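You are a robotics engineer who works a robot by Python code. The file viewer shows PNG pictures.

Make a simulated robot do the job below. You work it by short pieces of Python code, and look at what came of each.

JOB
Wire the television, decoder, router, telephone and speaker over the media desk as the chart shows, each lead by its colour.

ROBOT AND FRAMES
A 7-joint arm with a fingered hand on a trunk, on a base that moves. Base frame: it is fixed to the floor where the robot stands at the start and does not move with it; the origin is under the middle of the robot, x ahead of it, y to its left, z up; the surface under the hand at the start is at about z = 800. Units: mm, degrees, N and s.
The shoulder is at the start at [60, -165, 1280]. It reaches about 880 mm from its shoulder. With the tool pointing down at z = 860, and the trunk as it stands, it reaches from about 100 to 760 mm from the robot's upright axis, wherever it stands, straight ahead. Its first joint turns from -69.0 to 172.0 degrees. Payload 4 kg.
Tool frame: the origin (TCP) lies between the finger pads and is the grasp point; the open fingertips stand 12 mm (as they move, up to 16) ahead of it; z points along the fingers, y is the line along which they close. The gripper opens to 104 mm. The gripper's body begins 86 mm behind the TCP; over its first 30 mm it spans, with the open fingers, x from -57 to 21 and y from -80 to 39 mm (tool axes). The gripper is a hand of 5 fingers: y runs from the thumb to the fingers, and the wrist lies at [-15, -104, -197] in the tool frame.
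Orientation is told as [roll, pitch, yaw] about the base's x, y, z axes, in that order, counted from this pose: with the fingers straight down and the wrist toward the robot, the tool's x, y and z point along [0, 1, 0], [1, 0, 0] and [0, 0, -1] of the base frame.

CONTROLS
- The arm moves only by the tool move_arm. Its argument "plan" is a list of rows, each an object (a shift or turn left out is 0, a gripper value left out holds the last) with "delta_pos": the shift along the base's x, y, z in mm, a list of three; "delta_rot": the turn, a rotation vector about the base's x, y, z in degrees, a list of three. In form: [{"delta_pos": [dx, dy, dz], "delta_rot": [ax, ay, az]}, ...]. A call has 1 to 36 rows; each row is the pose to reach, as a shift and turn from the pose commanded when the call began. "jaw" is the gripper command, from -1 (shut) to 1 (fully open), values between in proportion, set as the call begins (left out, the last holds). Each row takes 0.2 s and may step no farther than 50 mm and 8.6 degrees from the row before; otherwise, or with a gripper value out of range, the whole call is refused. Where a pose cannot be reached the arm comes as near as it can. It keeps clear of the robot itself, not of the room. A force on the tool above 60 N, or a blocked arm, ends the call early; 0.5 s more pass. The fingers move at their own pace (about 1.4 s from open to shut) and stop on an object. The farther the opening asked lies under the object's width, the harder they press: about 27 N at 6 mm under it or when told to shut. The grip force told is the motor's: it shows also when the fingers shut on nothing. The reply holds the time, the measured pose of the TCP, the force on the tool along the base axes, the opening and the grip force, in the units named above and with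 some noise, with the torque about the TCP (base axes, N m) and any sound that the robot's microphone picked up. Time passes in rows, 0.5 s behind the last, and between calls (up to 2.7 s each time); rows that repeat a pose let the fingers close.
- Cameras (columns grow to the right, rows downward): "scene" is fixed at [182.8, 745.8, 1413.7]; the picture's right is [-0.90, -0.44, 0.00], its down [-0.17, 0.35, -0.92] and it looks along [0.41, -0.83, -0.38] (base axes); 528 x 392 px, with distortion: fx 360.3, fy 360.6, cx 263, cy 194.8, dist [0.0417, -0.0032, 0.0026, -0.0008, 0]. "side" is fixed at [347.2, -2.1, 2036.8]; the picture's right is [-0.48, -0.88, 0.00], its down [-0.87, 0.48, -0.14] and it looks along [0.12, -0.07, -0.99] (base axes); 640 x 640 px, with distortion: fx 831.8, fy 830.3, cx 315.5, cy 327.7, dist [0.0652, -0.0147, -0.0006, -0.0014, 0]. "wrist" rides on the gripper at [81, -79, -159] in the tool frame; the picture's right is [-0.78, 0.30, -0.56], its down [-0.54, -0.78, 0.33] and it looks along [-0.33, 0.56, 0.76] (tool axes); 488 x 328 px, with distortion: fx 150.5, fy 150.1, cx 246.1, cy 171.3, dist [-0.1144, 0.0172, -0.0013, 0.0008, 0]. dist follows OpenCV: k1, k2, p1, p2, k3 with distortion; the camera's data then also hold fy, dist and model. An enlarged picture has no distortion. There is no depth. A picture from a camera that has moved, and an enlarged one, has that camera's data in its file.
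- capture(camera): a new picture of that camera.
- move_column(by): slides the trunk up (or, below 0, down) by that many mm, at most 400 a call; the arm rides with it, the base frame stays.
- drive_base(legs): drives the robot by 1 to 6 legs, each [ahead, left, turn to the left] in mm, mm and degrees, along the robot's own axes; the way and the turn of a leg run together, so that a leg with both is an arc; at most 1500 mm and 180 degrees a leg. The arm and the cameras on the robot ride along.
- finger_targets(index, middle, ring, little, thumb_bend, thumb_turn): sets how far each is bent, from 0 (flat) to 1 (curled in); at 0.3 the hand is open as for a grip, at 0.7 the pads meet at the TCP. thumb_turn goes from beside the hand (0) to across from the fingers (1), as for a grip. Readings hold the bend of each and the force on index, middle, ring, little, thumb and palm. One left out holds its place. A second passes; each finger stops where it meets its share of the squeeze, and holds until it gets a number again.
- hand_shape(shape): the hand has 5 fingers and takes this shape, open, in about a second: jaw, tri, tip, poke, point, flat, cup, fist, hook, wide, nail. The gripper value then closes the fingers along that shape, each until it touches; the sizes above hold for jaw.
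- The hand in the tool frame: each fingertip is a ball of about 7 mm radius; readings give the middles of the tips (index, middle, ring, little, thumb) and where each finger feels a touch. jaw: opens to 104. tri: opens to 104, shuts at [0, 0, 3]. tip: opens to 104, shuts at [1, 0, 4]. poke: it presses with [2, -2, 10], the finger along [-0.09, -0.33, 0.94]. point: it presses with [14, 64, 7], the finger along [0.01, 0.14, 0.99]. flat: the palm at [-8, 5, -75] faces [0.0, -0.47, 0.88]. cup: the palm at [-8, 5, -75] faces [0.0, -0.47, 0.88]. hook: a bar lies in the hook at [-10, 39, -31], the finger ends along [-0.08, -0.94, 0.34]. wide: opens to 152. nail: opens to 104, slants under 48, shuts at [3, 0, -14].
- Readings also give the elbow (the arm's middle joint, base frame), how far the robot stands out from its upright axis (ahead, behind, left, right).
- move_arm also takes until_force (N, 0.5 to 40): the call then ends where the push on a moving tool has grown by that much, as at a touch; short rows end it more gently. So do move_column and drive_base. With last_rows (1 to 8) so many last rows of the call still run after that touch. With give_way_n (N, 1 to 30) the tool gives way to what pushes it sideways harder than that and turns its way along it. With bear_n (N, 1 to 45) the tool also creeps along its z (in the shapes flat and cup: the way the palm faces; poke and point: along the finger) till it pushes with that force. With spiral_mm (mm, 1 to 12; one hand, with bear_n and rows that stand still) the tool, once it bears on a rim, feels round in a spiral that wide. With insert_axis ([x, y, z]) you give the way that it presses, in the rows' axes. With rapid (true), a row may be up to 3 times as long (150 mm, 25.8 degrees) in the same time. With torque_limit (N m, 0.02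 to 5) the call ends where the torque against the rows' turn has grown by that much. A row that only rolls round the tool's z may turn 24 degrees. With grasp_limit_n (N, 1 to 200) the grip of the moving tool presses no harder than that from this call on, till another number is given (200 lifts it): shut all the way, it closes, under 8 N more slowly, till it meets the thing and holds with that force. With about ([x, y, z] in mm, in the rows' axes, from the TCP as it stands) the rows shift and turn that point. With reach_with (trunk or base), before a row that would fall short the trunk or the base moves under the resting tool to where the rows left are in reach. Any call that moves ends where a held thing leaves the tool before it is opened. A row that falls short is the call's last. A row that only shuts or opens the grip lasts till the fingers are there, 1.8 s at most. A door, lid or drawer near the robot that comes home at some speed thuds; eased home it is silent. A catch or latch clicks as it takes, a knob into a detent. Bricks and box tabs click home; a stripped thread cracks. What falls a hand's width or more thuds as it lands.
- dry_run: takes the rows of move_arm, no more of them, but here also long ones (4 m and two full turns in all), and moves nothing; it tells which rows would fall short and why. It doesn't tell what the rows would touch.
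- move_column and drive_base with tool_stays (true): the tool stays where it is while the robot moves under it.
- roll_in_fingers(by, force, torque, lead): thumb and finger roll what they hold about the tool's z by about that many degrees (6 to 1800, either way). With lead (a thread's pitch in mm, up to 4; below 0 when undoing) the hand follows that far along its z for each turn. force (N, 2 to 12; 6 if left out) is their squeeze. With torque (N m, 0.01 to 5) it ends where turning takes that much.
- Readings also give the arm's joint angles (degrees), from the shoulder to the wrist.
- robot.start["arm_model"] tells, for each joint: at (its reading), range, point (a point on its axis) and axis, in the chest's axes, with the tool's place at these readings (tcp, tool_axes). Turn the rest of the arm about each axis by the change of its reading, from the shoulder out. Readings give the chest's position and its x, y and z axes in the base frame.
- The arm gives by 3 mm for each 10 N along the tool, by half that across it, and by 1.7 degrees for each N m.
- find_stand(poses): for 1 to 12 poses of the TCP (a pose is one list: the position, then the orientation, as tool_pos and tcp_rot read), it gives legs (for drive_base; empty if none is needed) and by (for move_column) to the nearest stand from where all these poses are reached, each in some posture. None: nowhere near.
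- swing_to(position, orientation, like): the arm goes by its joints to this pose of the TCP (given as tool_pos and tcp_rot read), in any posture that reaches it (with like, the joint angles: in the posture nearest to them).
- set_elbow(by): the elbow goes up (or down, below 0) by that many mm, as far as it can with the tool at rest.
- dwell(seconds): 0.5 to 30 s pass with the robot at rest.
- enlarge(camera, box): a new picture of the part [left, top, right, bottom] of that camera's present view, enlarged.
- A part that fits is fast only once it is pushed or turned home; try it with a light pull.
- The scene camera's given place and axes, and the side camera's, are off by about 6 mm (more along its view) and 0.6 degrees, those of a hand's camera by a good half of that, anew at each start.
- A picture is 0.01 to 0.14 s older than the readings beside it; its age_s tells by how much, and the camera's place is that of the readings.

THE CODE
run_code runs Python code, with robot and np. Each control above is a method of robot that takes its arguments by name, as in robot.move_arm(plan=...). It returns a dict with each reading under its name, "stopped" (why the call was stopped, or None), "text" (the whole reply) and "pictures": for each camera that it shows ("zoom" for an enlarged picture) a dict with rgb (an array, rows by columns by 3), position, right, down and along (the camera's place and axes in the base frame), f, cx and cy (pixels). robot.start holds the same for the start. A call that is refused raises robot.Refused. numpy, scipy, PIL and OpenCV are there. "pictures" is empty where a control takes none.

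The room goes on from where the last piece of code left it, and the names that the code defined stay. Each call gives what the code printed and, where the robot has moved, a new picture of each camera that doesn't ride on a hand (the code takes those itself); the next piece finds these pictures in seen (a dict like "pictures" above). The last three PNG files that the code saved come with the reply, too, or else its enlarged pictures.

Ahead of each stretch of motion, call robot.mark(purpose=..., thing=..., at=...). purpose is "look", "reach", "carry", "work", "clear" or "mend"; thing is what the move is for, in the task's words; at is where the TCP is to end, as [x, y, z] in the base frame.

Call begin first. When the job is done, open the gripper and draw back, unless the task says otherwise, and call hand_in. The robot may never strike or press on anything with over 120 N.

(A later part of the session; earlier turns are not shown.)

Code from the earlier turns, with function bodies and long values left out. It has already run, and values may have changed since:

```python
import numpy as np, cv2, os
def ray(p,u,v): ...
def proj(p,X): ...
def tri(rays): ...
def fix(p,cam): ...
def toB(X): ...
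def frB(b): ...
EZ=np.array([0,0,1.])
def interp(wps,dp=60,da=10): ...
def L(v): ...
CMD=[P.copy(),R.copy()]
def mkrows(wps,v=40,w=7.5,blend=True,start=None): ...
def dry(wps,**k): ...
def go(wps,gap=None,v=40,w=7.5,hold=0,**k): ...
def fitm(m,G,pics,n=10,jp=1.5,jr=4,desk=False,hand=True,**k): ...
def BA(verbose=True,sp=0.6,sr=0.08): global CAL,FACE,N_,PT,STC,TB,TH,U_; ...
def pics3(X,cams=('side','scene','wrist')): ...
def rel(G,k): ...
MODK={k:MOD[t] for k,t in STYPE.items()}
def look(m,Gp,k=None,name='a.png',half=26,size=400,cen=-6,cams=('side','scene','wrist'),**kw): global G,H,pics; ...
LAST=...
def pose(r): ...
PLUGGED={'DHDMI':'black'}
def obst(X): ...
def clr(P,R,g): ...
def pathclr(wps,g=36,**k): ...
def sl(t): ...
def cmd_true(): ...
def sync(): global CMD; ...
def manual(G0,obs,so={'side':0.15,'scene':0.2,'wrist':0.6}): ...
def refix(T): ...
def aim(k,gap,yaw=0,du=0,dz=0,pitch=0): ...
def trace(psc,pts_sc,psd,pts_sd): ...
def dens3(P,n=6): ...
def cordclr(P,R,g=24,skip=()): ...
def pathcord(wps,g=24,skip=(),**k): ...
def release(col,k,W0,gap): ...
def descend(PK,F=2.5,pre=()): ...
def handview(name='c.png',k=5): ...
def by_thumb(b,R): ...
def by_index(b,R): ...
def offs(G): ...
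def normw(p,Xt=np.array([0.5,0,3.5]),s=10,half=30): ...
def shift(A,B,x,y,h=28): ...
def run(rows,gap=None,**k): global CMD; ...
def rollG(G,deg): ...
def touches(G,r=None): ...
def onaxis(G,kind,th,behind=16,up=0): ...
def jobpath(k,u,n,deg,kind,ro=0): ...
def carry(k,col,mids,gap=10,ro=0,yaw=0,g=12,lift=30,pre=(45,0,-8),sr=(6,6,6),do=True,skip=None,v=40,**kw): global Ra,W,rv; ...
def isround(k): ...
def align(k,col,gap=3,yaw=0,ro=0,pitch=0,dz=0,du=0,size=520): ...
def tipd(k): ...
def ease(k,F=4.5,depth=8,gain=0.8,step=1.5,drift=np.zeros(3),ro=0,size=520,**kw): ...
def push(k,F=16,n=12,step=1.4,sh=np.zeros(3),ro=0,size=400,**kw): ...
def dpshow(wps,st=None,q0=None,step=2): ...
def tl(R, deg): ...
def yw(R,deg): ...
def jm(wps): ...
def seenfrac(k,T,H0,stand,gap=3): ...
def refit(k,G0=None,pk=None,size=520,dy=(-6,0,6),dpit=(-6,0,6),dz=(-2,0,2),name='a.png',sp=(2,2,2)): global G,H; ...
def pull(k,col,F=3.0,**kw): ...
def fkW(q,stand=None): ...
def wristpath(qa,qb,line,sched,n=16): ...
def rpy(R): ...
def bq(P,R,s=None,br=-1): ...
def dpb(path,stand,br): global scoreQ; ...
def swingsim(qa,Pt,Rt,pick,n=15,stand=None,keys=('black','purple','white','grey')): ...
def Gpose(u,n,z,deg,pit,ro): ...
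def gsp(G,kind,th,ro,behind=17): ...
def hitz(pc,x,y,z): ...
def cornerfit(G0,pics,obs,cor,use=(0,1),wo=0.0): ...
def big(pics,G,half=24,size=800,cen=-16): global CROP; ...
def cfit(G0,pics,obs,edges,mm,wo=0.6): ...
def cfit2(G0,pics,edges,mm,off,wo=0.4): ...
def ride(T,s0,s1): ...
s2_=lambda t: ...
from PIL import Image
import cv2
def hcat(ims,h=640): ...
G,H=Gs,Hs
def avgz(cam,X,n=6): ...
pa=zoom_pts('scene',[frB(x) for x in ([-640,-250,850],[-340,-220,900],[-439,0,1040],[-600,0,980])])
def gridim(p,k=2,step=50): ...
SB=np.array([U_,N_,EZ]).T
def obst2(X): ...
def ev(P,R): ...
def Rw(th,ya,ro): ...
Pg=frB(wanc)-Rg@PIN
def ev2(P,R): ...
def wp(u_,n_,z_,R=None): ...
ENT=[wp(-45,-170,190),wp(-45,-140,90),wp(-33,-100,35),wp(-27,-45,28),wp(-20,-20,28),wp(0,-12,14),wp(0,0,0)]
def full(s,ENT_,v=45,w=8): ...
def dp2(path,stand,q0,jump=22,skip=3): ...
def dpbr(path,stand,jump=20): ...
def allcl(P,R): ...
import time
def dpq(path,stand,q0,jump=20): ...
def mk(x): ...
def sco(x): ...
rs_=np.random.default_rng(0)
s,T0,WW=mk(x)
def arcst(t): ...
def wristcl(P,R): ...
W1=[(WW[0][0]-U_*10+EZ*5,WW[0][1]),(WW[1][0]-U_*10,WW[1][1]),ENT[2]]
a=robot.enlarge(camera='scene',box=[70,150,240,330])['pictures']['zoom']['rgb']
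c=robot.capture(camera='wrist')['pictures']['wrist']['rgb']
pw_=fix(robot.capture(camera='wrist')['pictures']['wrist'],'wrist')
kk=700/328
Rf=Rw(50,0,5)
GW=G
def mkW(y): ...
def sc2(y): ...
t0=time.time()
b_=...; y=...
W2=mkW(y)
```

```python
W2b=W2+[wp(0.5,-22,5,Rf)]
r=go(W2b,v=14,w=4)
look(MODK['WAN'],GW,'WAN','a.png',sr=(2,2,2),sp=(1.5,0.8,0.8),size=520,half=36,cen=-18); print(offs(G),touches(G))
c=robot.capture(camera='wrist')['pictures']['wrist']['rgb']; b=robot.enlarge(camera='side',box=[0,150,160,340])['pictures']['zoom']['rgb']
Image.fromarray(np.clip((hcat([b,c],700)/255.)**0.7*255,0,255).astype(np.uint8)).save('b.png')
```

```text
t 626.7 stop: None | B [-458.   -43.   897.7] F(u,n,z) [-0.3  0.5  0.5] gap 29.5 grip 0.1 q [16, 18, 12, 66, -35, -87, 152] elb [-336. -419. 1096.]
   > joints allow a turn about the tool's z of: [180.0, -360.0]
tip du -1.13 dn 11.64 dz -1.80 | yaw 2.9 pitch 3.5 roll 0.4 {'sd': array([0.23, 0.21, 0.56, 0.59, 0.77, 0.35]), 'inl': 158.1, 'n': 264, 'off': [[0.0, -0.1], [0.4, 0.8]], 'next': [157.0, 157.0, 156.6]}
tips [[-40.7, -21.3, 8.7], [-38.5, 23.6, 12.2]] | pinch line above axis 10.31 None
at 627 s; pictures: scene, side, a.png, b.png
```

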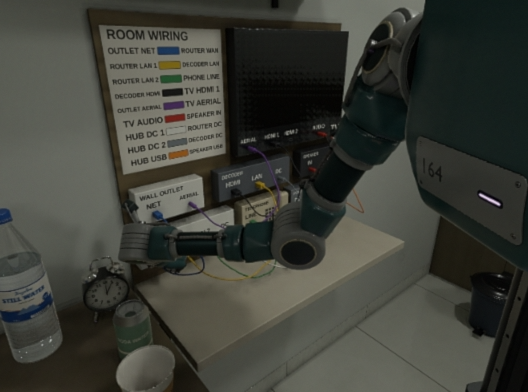

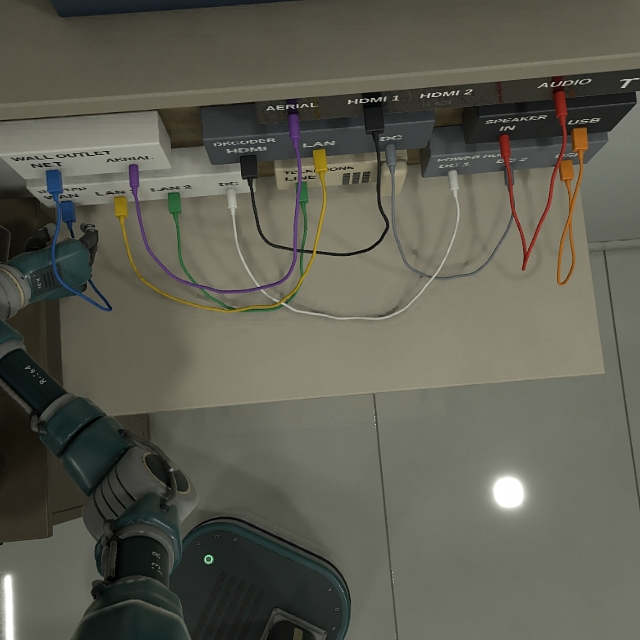

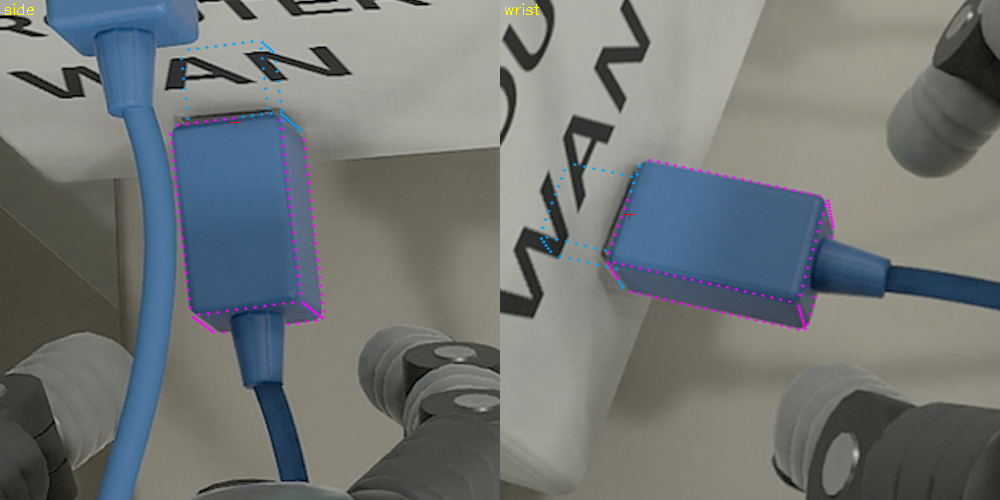

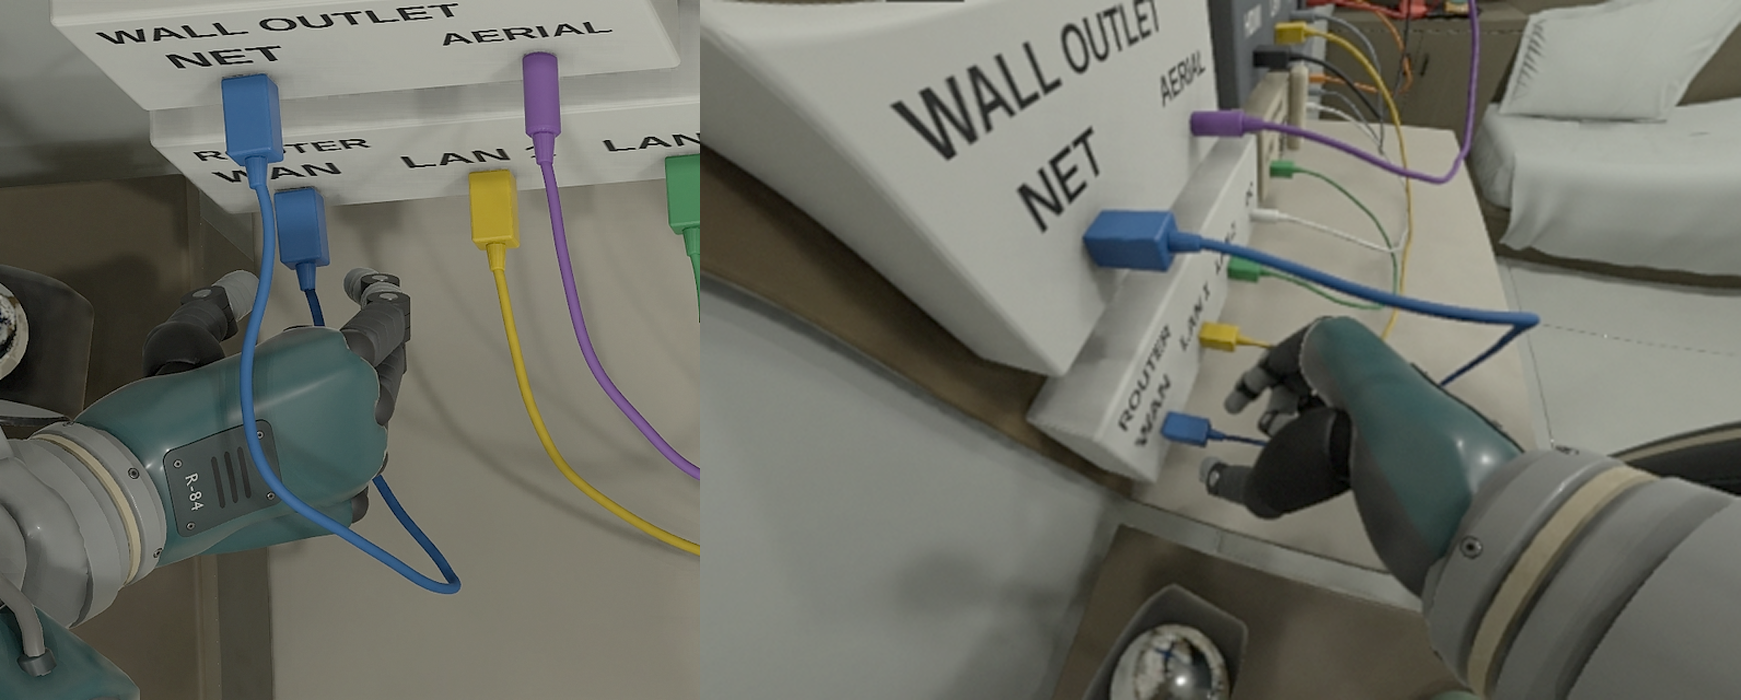

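```python
print(LAST['fingertips'])
Pm,Rm=pose(LAST); mid=np.array([1.6,0.6,3.3])
tgt=G[0]+G[1]@[-18,0,0]+EZ*0.8+U_*0.4
d=tgt-(Pm+Rm@mid); print((d@SB).round(1))
P,R=CMD; Tg=(P+d,R); print(np.round(ev2(*Tg),1))
rows=mkrows([(P+d*0.5-EZ*1.5,R),Tg],v=7); r=run(rows,until_force=4)
if not r['stopped']:
    r=run([tuple(CMD)]*3,gap=0,grasp_limit_n=16); print(r['finger forces'])
look(MODK['WAN'],G,'WAN','a.png',sr=(2,2,2),sp=(1.5,0.8,0.8),size=520); print(offs(G),touches(G))
```

```text
[[0.8, 22.4, 3.7], [-7.9, -4.0, -46.9], [-25.4, -7.2, -56.0], [-35.8, -9.2, -61.3], [0.3, -22.7, 3.6]]
[-0.4 21.6 -9.2]
[12.6  3.2 31.   5.8]
   (off by [0.35 1.26 0.46] 0.4 deg)
t 628.6 stop: None | B [-458.1  -19.9  888.7] F(u,n,z) [ 0.3 -1.1 -0.1] gap 29.5 grip 0.2 q [20, 20, 12, 58, -35, -83, 153] elb [-349. -404. 1106.]
   > joints allow a turn about the tool's z of: [180.0, -180.0]
t 630.8 stop: None | B [-458.2  -20.2  888.7] F(u,n,z) [-1.7  1.6  0.7] gap 11.8 grip 15.9 q [20, 20, 12, 58, -35, -83, 153] elb [-345. -402. 1104.]
   > mean force: [0.48, 0.28, 0.34]
   > touch: [[0.0, 8.1, 4.3], -, -, -, [0.2, -7.2, 3.2]]
   > joints allow a turn about the tool's z of: [180.0, -180.0]
[14.7, 0.0, 0.1, 0.1, 15.6, 0.0]
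tip du -1.06 dn 11.58 dz -1.65 | yaw 4.3 pitch 2.4 roll -0.4 {'sd': array([0.23, 0.22, 0.55, 0.89, 0.79, 0.43]), 'inl': 112.0, 'n': 209, 'off': [[-0.0, -0.0], [0.6, -0.2]], 'next': [111.5, 111.4, 111.0]}
tips [[-18.0, -10.9, -1.7], [-17.2, 13.6, 0.1]] | pinch line above axis -0.92 [[-18.1, -7.2, -2.3], [-17.3, 8.0, 0.1]]
at 631 s; pictures: scene, side, a.png
```

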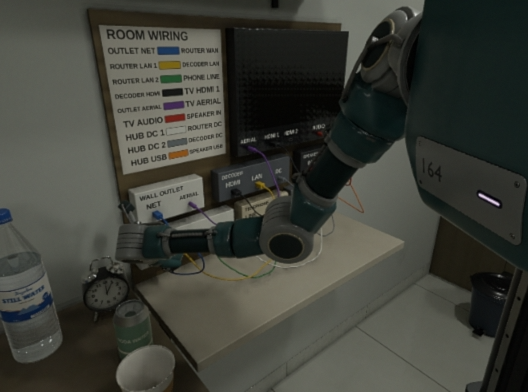

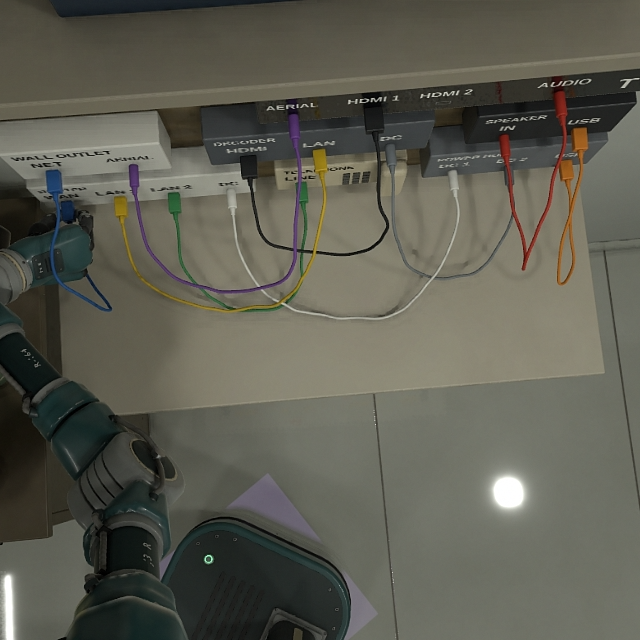

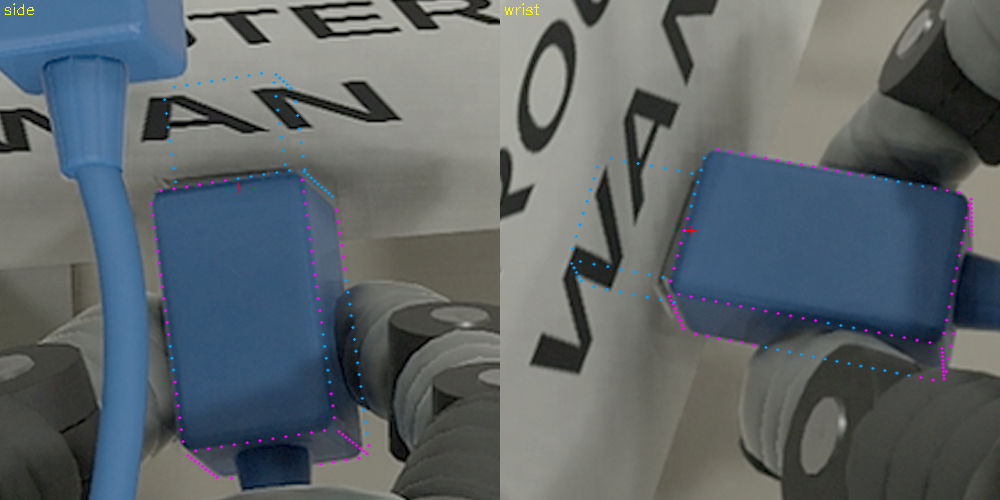

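```python
robot.mark(purpose='work',thing='blue plug into ROUTER WAN',at=L(CMD[0]+N_*1))
P,R=CMD; sh=-1.4*U_+0.9*EZ
r=run([(P+sh*min(1,i/2)+N_*1.5*i,R) for i in range(1,8)],until_force=15,jaw=-1,grasp_limit_n=24); print(r['finger forces'])
look(MODK['WAN'],G,'WAN','a.png',sr=(2,3,3),sp=(1.5,0.8,0.8),size=520); print(offs(G),touches(G))
```

```text
(off by [ 1.12 -6.57 -2.44] 0.7 deg)
t 632.6 stop: None | B [-458.7  -17.3  886.7] F(u,n,z) [  3.5 -11.6   0.4] gap 11.1 grip 23.9 q [21, 20, 12, 55, -35, -82, 153] elb [-354. -399. 1106.]
   > touch: [[-0.5, 8.9, 3.3], -, -, -, [-0.8, -6.7, 2.2]]
   > joints allow a turn about the tool's z of: [180.0, -180.0]
[25.0, 0.0, 0.1, 0.0, 23.2, 0.0]
tip du -0.71 dn 10.65 dz -0.88 | yaw 4.3 pitch 3.0 roll -0.5 {'sd': array([0.25, 0.22, 0.55, 0.9 , 0.86, 0.41]), 'inl': 120.3, 'n': 239, 'off': [[-0.1, -0.0], [0.5, -0.6]], 'next': [115.9, 115.7, 115.6]}
tips [[-14.2, -11.1, -4.1], [-16.6, 13.3, -2.6]] | pinch line above axis -3.41 [[-15.5, -7.3, -4.5], [-15.0, 8.2, -2.4]]
at 633 s; pictures: scene, side, a.png
```

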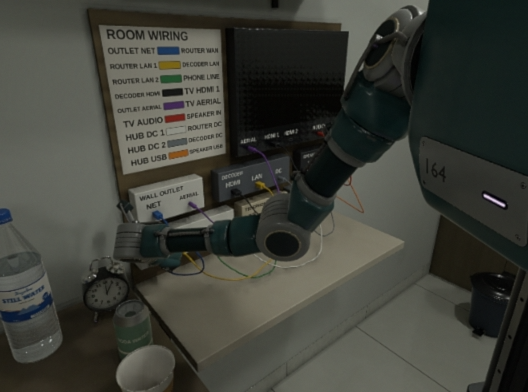

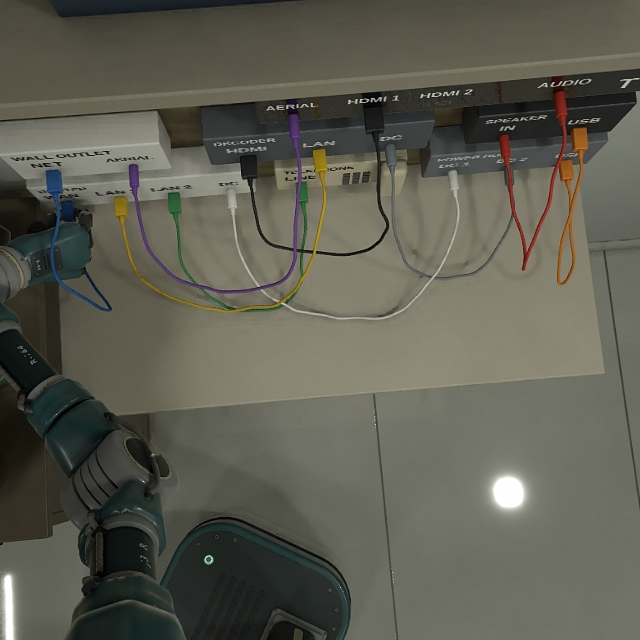

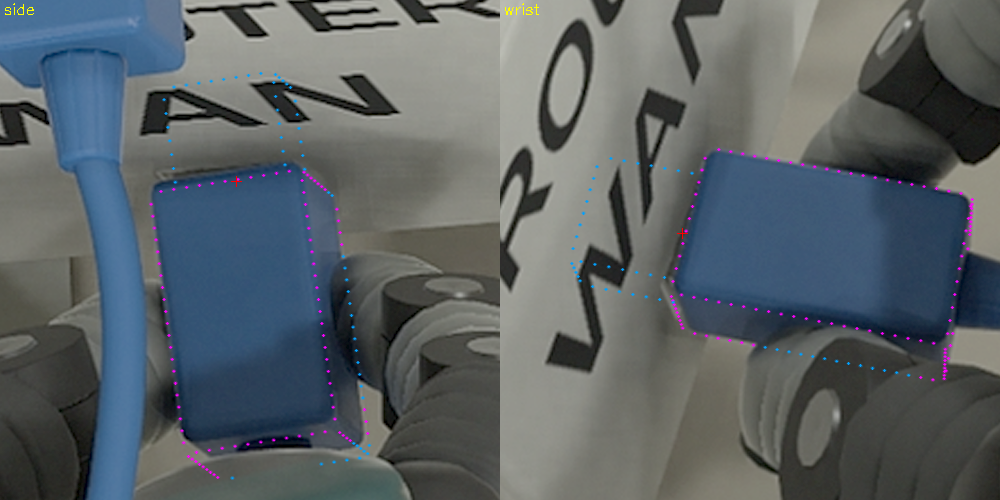

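```python
r=pull('WAN','blue'); print(r['finger forces'])
look(MODK['WAN'],G,'WAN','a.png',sr=(2,3,3),sp=(2,0.8,0.8),size=520); print(offs(G),touches(G)); print(toB(CMD[0]))
```

```text
(off by [1.06 1.98 0.57] 0.4 deg)
t 634.0 stop: None | B [-458.   -20.9  888. ] F(u,n,z) [-0.4  4.9  0.7] gap 10.0 grip 23.7 q [20, 19, 12, 58, -35, -83, 154] elb [-348. -403. 1106.]
   > touch: [[1.1, 9.0, 3.5], -, -, -, [1.1, -7.0, 3.1]]
   > joints allow a turn about the tool's z of: [180.0, -180.0]
[22.6, 0.1, 0.0, 0.0, 22.5, 0.0]
tip du -0.75 dn 11.94 dz -0.52 | yaw 3.4 pitch 1.8 roll 0.1 {'sd': array([0.24, 0.22, 0.56, 0.93, 0.85, 0.45]), 'inl': 97.2, 'n': 190, 'off': [[-0.0, 0.0], [-0.2, -0.5]], 'next': [96.6, 96.6, 96.5]}
tips [[-18.5, -11.6, -3.4], [-18.3, 12.2, -0.5]] | pinch line above axis -1.95 [[-18.7, -8.5, -3.1], [-17.9, 7.4, -1.4]]
[-459.07  -22.86  887.43]
at 634 s; pictures: scene, side, a.png
```

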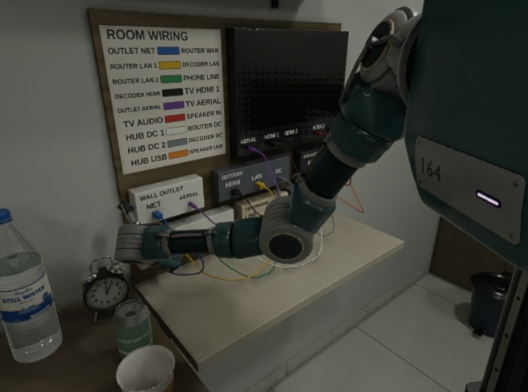

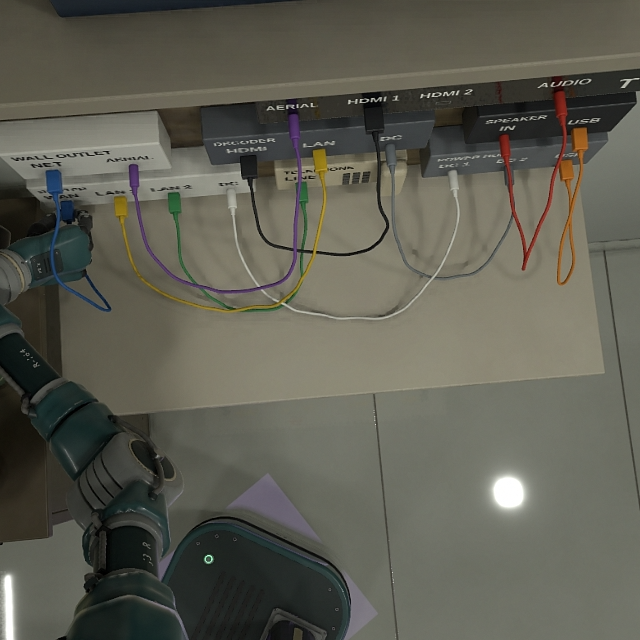

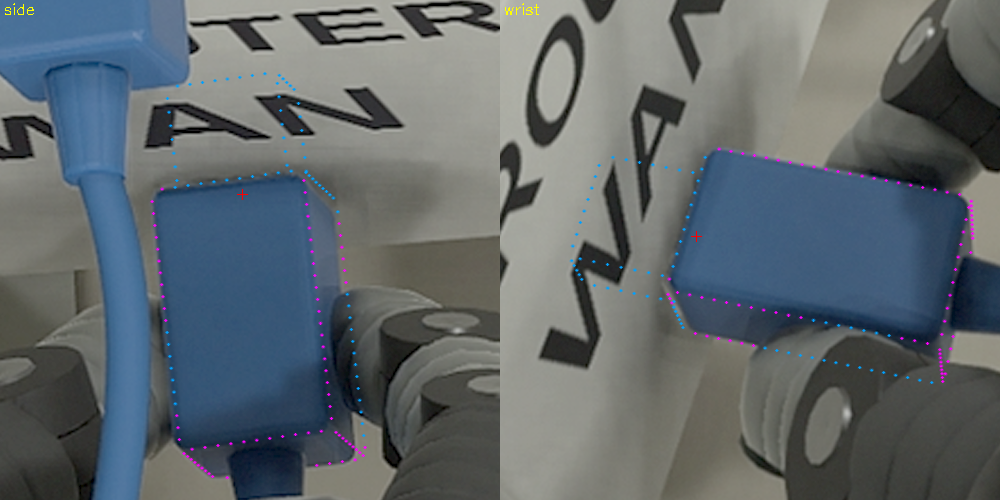

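```python
P,R=CMD
WX=[wp(0.5,-22,5,Rf)]+W2[::-1]+[wp(-36,-85,32)]
print([np.round(ev2(*p_)).tolist() for p_ in mkrows(WX,v=9,w=3)]); assert dry(WX,v=9,w=3)
robot.mark(purpose='clear',thing='blue plug in ROUTER WAN',at=L(WX[-1][0]))
r=run([(P+N_*1.5,R)]*2,gap=30)
r=run(mkrows(WX,v=9,w=3),until_force=3)
c=robot.capture(camera='wrist')['pictures']['wrist']['rgb']; b=robot.enlarge(camera='side',box=[0,150,160,340])['pictures']['zoom']['rgb']
Image.fromarray(np.clip((hcat([b,c],700)/255.)**0.7*255,0,255).astype(np.uint8)).save('b.png')
look(MODK['WAN'],aim('WAN',-11.4,yaw=1,pitch=1),'WAN','a.png',sr=(2,3,3),sp=(2,0.6,0.6),size=520)
```

```text
[[16.0, 5.0, 33.0, 5.0], [22.0, 6.0, 33.0, 6.0], [25.0, 8.0, 34.0, 8.0], [27.0, 8.0, 37.0, 13.0], [32.0, 5.0, 42.0, 17.0], [31.0, 4.0, 50.0, 19.0], [25.0, 5.0, 59.0, 23.0], [19.0, 10.0, 67.0, 28.0], [15.0, 15.0, 74.0, 34.0], [17.0, 15.0, 79.0, 42.0], [19.0, 14.0, 84.0, 51.0], [23.0, 15.0, 88.0, 60.0], [25.0, 17.0, 92.0, 66.0], [27.0, 18.0, 93.0, 68.0]]
14 rows: every row is in reach
t 635.4 stop: None | B [-459.8  -21.6  887.3] F(u,n,z) [0.5 0.2 0.1] gap 31.5 grip 0.1 q [20, 19, 12, 58, -35, -83, 154] elb [-347. -403. 1104.]
   > joints allow a turn about the tool's z of: [180.0, -180.0]
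   (off by [-1.21 -0.1  -0.28] 0.2 deg)
t 640.1 stop: None | B [-495.8 -106.   924.1] F(u,n,z) [-0.1 -0.4  0. ] gap 31.5 grip 0.1 q [15, 11, 11, 78, -37, -98, 156] elb [-355. -458. 1082.]
   > joints allow a turn about the tool's z of: [180.0, -210.0]
tip du -0.69 dn 11.50 dz -0.31 | yaw 3.5 pitch 0.5 roll 0.5 {'sd': array([0.25, 0.2 , 0.47, 0.62, 0.8 , 0.38]), 'inl': 144.9, 'n': 261, 'off': [[-0.0, -0.0], [0.6, -0.0]], 'next': [143.5, 143.2, 142.0]}
at 640 s; pictures: scene, side, b.png, a.png
```

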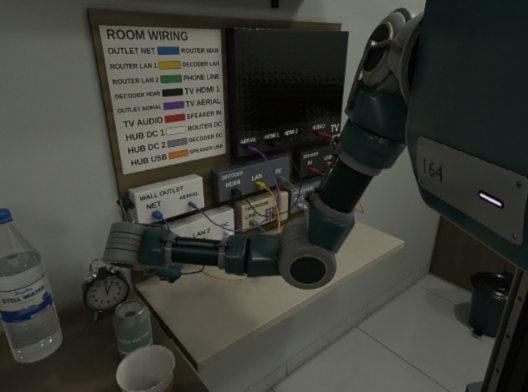

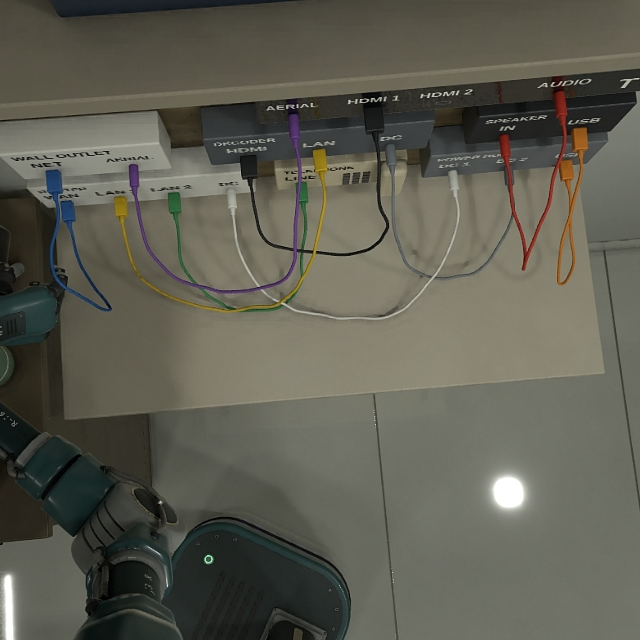

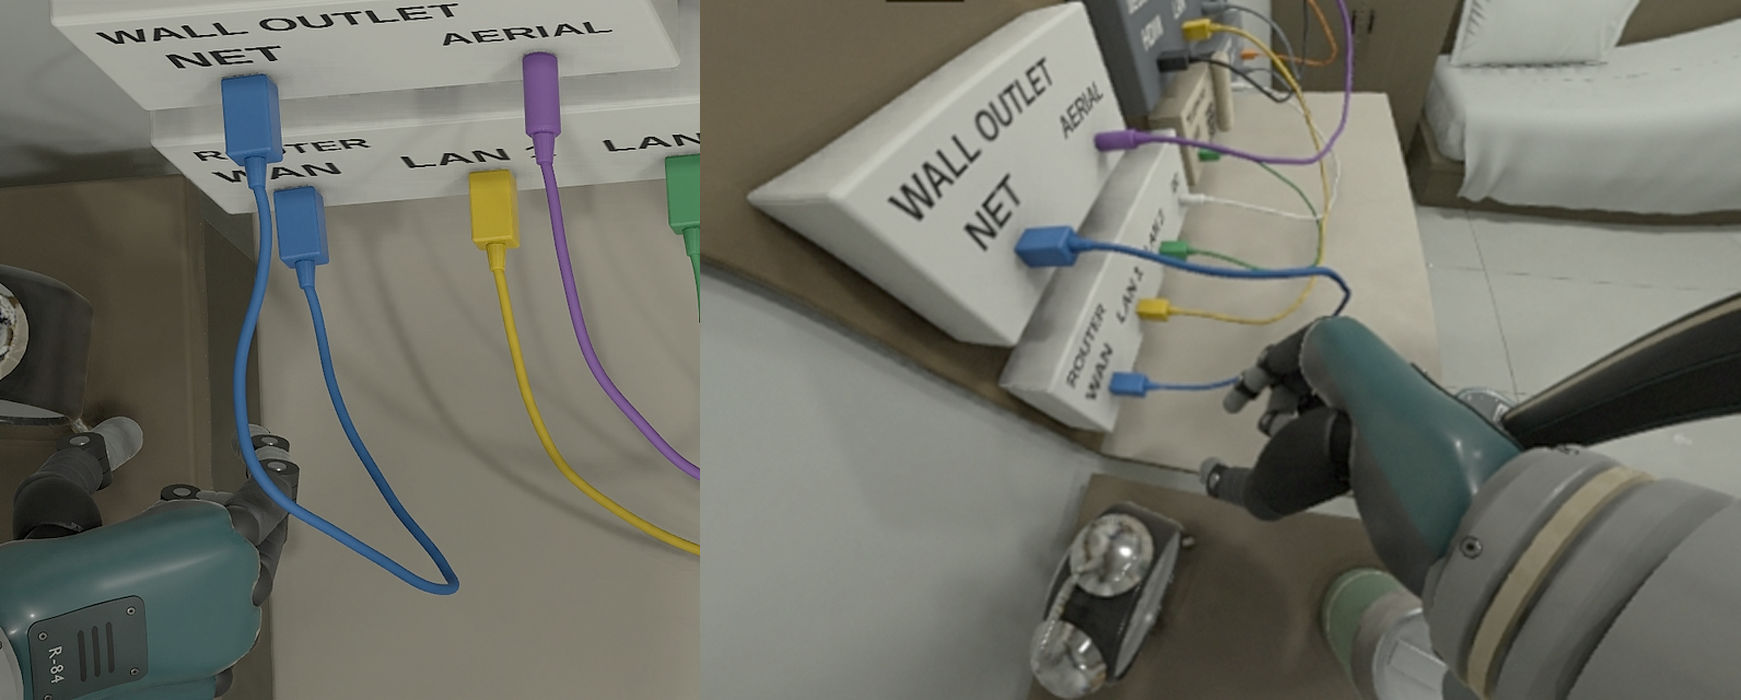

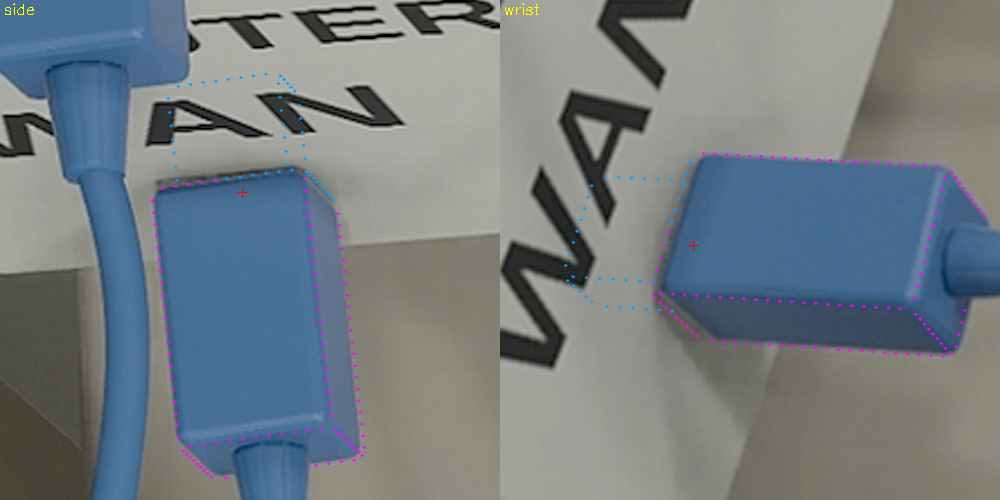

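```python
WA=[wp(-42,-115,50),(WW[1][0]-U_*10-N_*15,WW[1][1])]
WB=[(frB([-480,-235,1085]),Rw(40,32,12))]
print([allcl(*p_) for p_ in mkrows(WA,v=32,w=7)])
rb=mkrows(WB,v=25,w=6,start=WA[-1]); print([(clr(P,R,104)[0],cordclr(P,R,104)['blue'][0]) for P,R in rb])
assert dry(WA+WB,v=32,w=7)
robot.mark(purpose='clear',thing='the wired devices',at=L(WB[-1][0]))
r=go(WA,v=32,w=7)
r=run(mkrows(WB,v=22,w=5),jaw=1)
```

```text
[(32, 'blue', 24), (42, 'blue', 29), (52, 'blue', 29), (60, 'blue', 31), (66, 'blue', 37), (74, 'blue', 42), (77, 'blue', 45)]
[(90.3, 19), (105.1, 29), (120.4, 45), (136.9, 63), (149.2, 76), (154.6, 82)]
10 rows: every row is in reach
   (off by [-0.27  1.31  1.03] 0.1 deg)
t 642.0 stop: None | B [-510.6 -178.  1013.8] F(u,n,z) [-1.   0.6  0.7] gap 31.5 grip 0.0 q [-5, 11, 5, 114, -35, -94, 148] elb [-259. -513. 1066.]
   > joints allow a turn about the tool's z of: [190.0, -280.0]
   (off by [-1.72  0.71  0.  ] 0.4 deg)
t 644.2 stop: None | B [-481.7 -234.3 1085. ] F(u,n,z) [ 0.5 -0.2  0.5] gap 95.0 grip 0.0 q [-15, 16, 4, 136, -31, -100, 133] elb [-192. -514. 1077.]
   > joints allow a turn about the tool's z of: [50.0, -160.0]
at 644 s; pictures: scene, side
```

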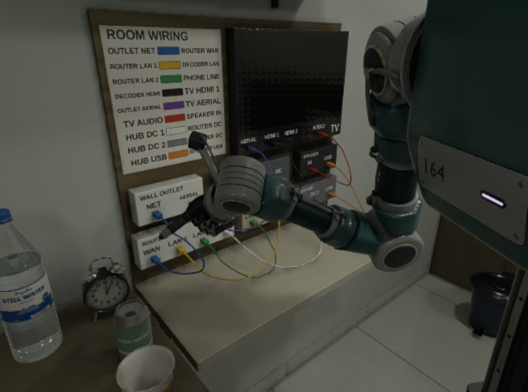

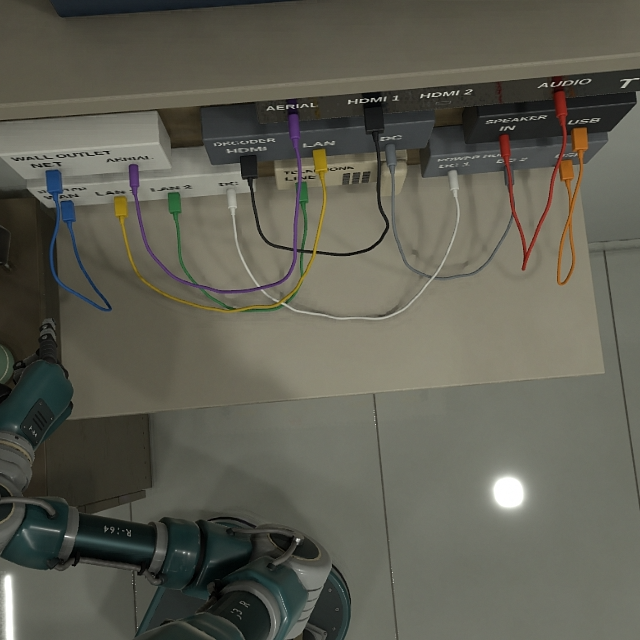

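```python
tl_=[]
for k in PLUGGED:
    print(k,PLUGGED[k],'full',MODK[k]['l'],end=' : ')
    Gp=aim(k,-MODK[k]['l']+0.5); pics=pics3(Gp[0]-Gp[1][:,0]*6,('side','scene'))
    G_,info=fitm(MODK[k],Gp,pics,sr=(0.1 if isround(k) else 2,2,2),sp=(2,0.5,0.5),so={'side':0.15,'scene':0.2}); print(rel(G_,k))
    q=[p for p in pics if p['cam']=='side']
    if q:
        uv=np.ravel(proj(q[0],PT[k]-N_*8)); im=cv2.resize(cv2.getRectSubPix(q[0]['rgb'],(300,300),(float(uv[0]),float(uv[1]))),(280,280))
        im=np.clip((im/255.)**0.7*255,0,255).astype(np.uint8); cv2.putText(im,k,(4,270),0,0.7,(255,255,0),2); tl_.append(im)
while len(tl_)%6: tl_.append(np.zeros((280,280,3),np.uint8))
Image.fromarray(np.vstack([np.hstack(tl_[i:i+6]) for i in range(0,len(tl_),6)])).save('a.png')
a=robot.enlarge(camera='scene',box=[70,10,270,190])['pictures']['zoom']['rgb']; b=robot.enlarge(camera='side',box=[0,60,640,360])['pictures']['zoom']['rgb']
Image.fromarray(np.clip((hcat([a,b],620)/255.)**0.7*255,0,255).astype(np.uint8)).save('b.png')
now=robot.capture(camera='scene')['pictures']['scene']['rgb']
Image.fromarray(np.clip((hcat([robot.start['pictures']['scene']['rgb'],now],700)/255.)**0.7*255,0,255).astype(np.uint8)).save('c.png')
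```

```text
DHDMI black full 9 : tip du -0.17 dn 8.03 dz 0.01 | yaw -0.0 pitch 0.1 roll 1.8
HDMI1 black full 9 : tip du -0.05 dn 8.48 dz 0.24 | yaw 0.2 pitch -0.2 roll -1.4
TAER purple full 13 : tip du -0.04 dn 12.78 dz 0.34 | yaw 0.1 pitch 1.0 roll -0.0
OAER purple full 13 : tip du 0.03 dn 12.92 dz 0.08 | yaw -0.6 pitch 0.2 roll 0.0
DC2 grey full 9 : tip du 0.02 dn 8.81 dz -0.02 | yaw -1.3 pitch 0.2 roll 0.0
DC1 white full 9 : tip du 0.03 dn 8.51 dz 0.00 | yaw 1.1 pitch -0.2 roll 0.0
DDC grey full 9 : tip du -0.05 dn 8.70 dz 0.03 | yaw 0.6 pitch 0.1 roll -0.0
RDC white full 9 : tip du -0.05 dn 8.74 dz -0.02 | yaw 1.0 pitch -0.4 roll 0.0
LAN2 green full 11.7 : tip du -0.16 dn 12.46 dz 0.01 | yaw 0.1 pitch 1.1 roll 0.1
LAN1 yellow full 11.7 : tip du -0.15 dn 12.67 dz -0.02 | yaw 0.2 pitch 0.4 roll 1.4
NET blue full 11.7 : tip du -0.10 dn 11.36 dz 0.28 | yaw 1.5 pitch 0.4 roll 0.3
LINE green full 11.7 : tip du -0.32 dn 11.90 dz 0.17 | yaw 1.0 pitch -0.0 roll 0.3
DLAN yellow full 11.7 : tip du -0.30 dn 12.07 dz -0.13 | yaw 1.3 pitch -0.7 roll -1.6
HUSB orange full 9 : tip du -0.18 dn 9.62 dz -0.10 | yaw 0.4 pitch -0.4 roll -2.2
SUSB orange full 9 : tip du 0.15 dn 8.60 dz 0.33 | yaw -1.8 pitch 2.4 roll -0.8
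SIN red full 13 : tip du -0.04 dn 12.50 dz 0.18 | yaw -0.0 pitch -0.6 roll -0.0
AUDIO red full 13 : tip du 0.05 dn 13.20 dz 0.06 | yaw -0.1 pitch -0.9 roll 0.0
WAN blue full 11.7 : tip du -0.47 dn 11.90 dz -0.02 | yaw 3.0 pitch 0.1 roll 1.6
at 673 s; pictures: a.png, b.png, c.png
```

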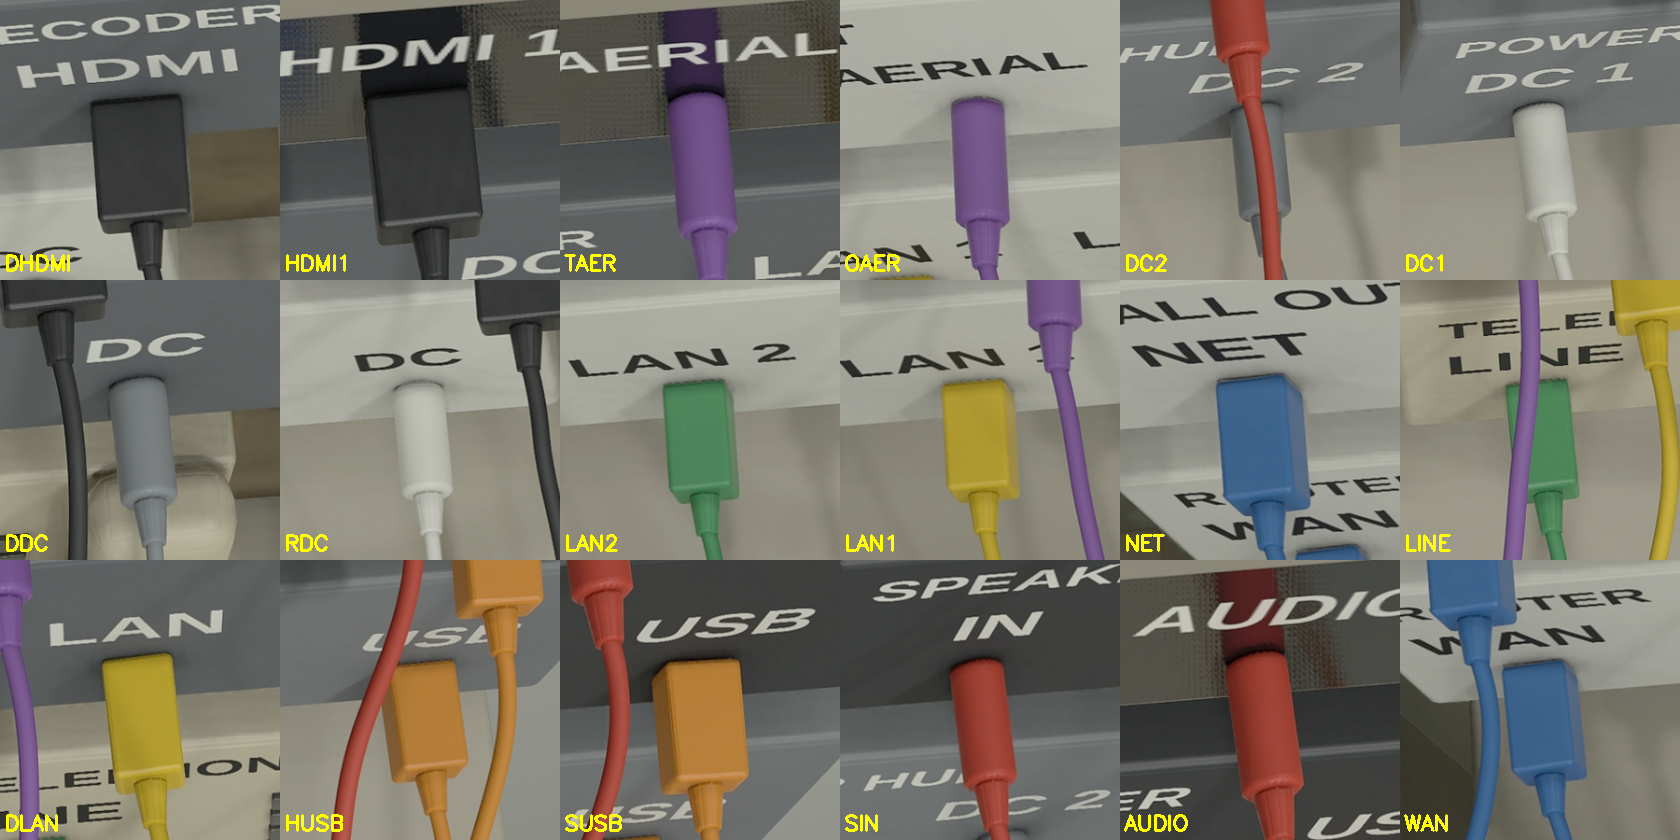

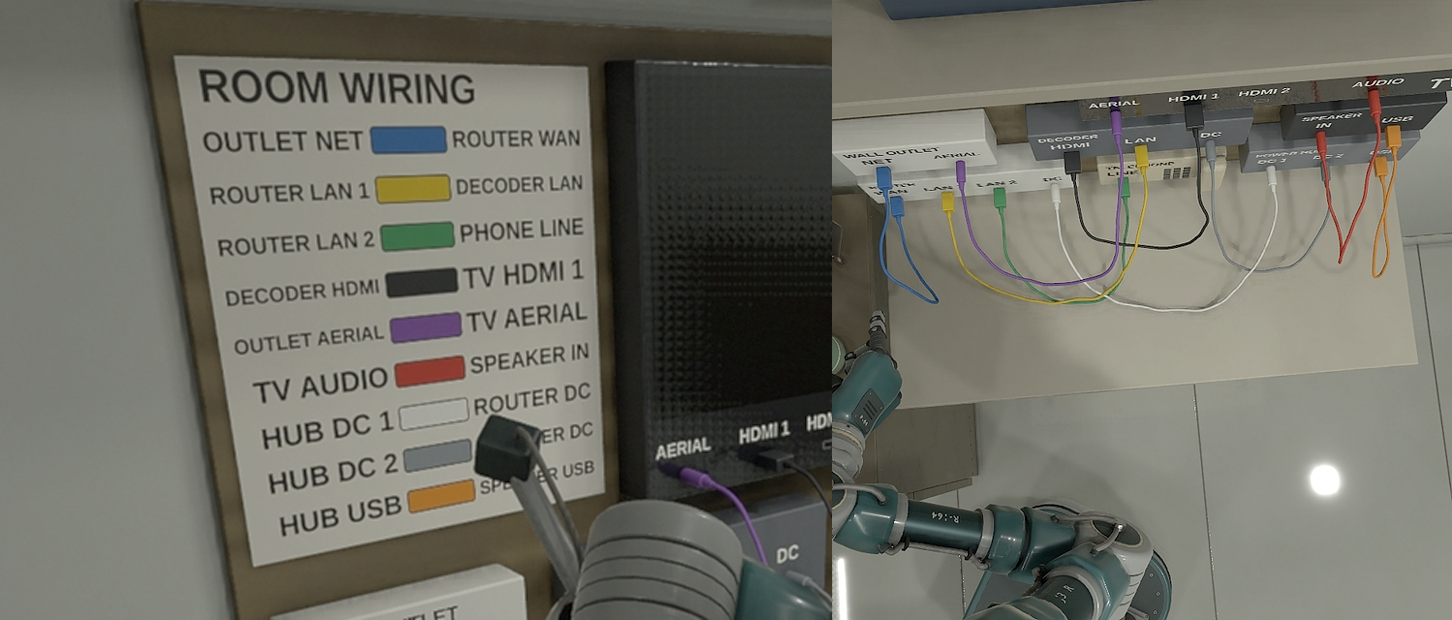

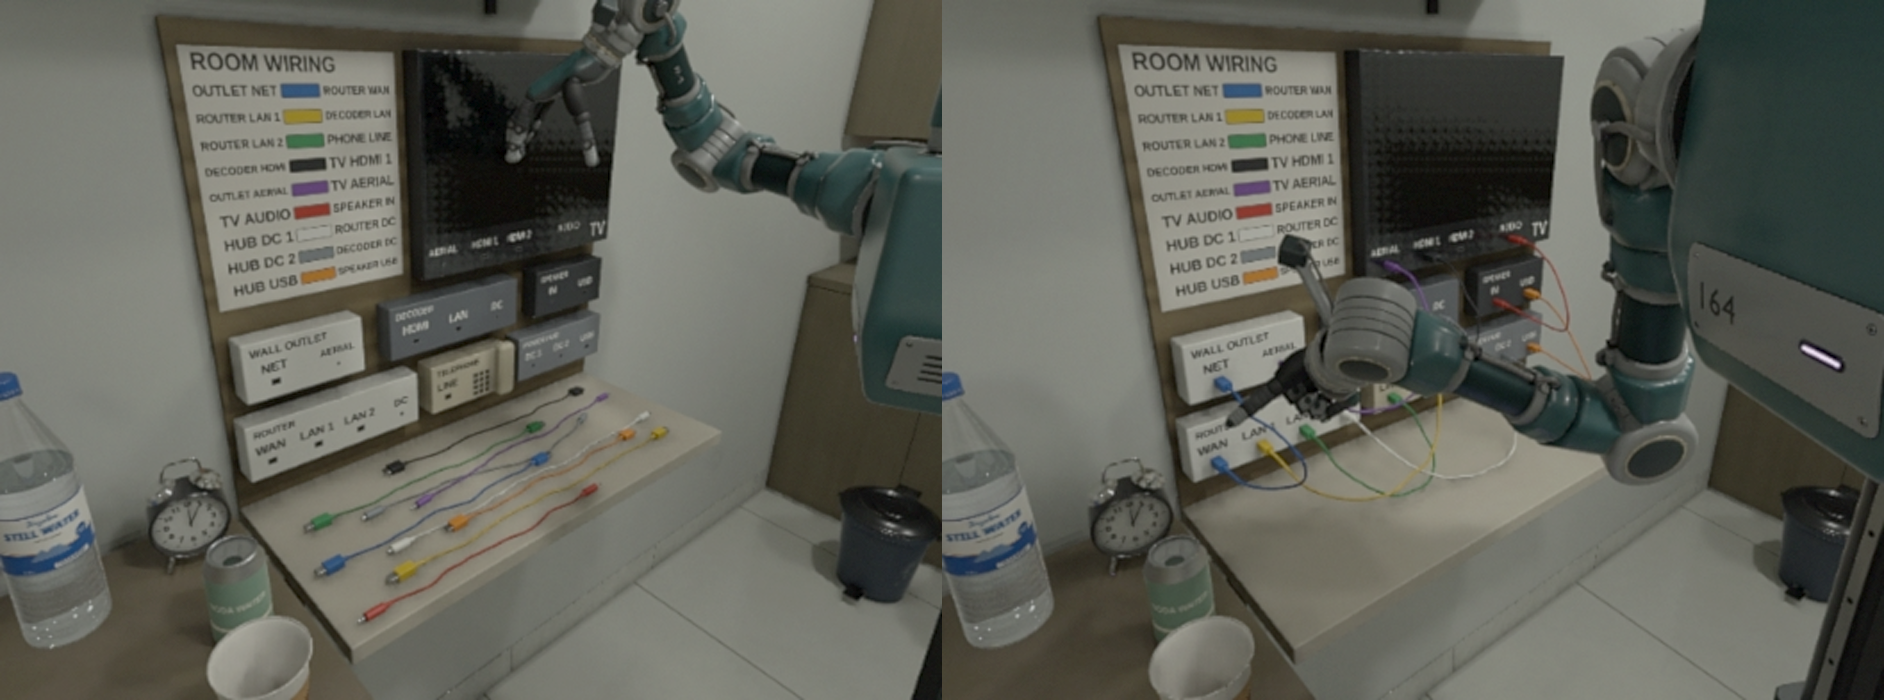

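```python
r1=robot.capture(camera='side'); r2=robot.capture(camera='side'); print(r1['text'][:900]); print(r2['time'])
d=np.abs(cv2.GaussianBlur(r1['pictures']['side']['rgb'].astype(np.float32),(0,0),1.2)-cv2.GaussianBlur(r2['pictures']['side']['rgb'].astype(np.float32),(0,0),1.2)).max(2); print(d.max(),np.unravel_index(d.argmax(),d.shape))
d2=np.abs(cv2.GaussianBlur(seen['side']['rgb'].astype(np.float32),(0,0),1.2)-cv2.GaussianBlur(r2['pictures']['side']['rgb'].astype(np.float32),(0,0),1.2)).max(2); print(d2.max(),np.unravel_index(d2.argmax(),d2.shape))
Image.fromarray(np.hstack([r2['pictures']['side']['rgb'],np.repeat(np.clip(d2*6,0,255).astype(np.uint8)[...,None],3,2)])).save('a.png')
```

```text
taken
Traceback (most recent call last):
  File "code365", line 1, in <module>
    r1=robot.capture(camera='side'); r2=robot.capture(camera='side'); print(r1['text'][:900]); print(r2['time'])
                                                                                                     ~~^^^^^^^^
KeyError: 'time'
at 675 s; pictures: none, as the robot has not moved
```

```python
bl=lambda i: cv2.GaussianBlur(i.astype(np.float32),(0,0),1.2)
d=np.abs(bl(r1['pictures']['side']['rgb'])-bl(r2['pictures']['side']['rgb'])).max(2); print(d.max(),np.unravel_index(d.argmax(),d.shape))
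d2=np.abs(bl(seen['side']['rgb'])-bl(r2['pictures']['side']['rgb'])).max(2); print(d2.max(),np.unravel_index(d2.argmax(),d2.shape))
Image.fromarray(np.hstack([r2['pictures']['side']['rgb'],np.repeat(np.clip(d2*6,0,255).astype(np.uint8)[...,None],3,2)])).save('a.png')
```

```text
2.4427528 (np.int64(497), np.int64(33))
10.568802 (np.int64(426), np.int64(31))
at 675 s; pictures: a.png
```

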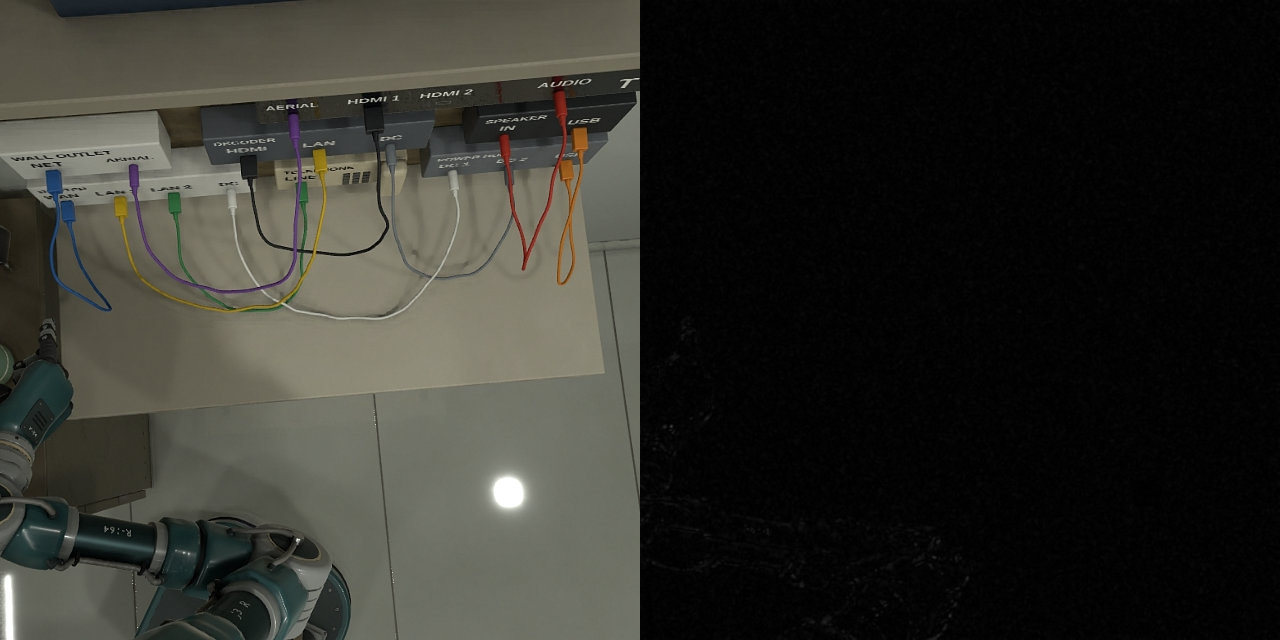

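Request:
hand_in()

```text
Handed in.
```

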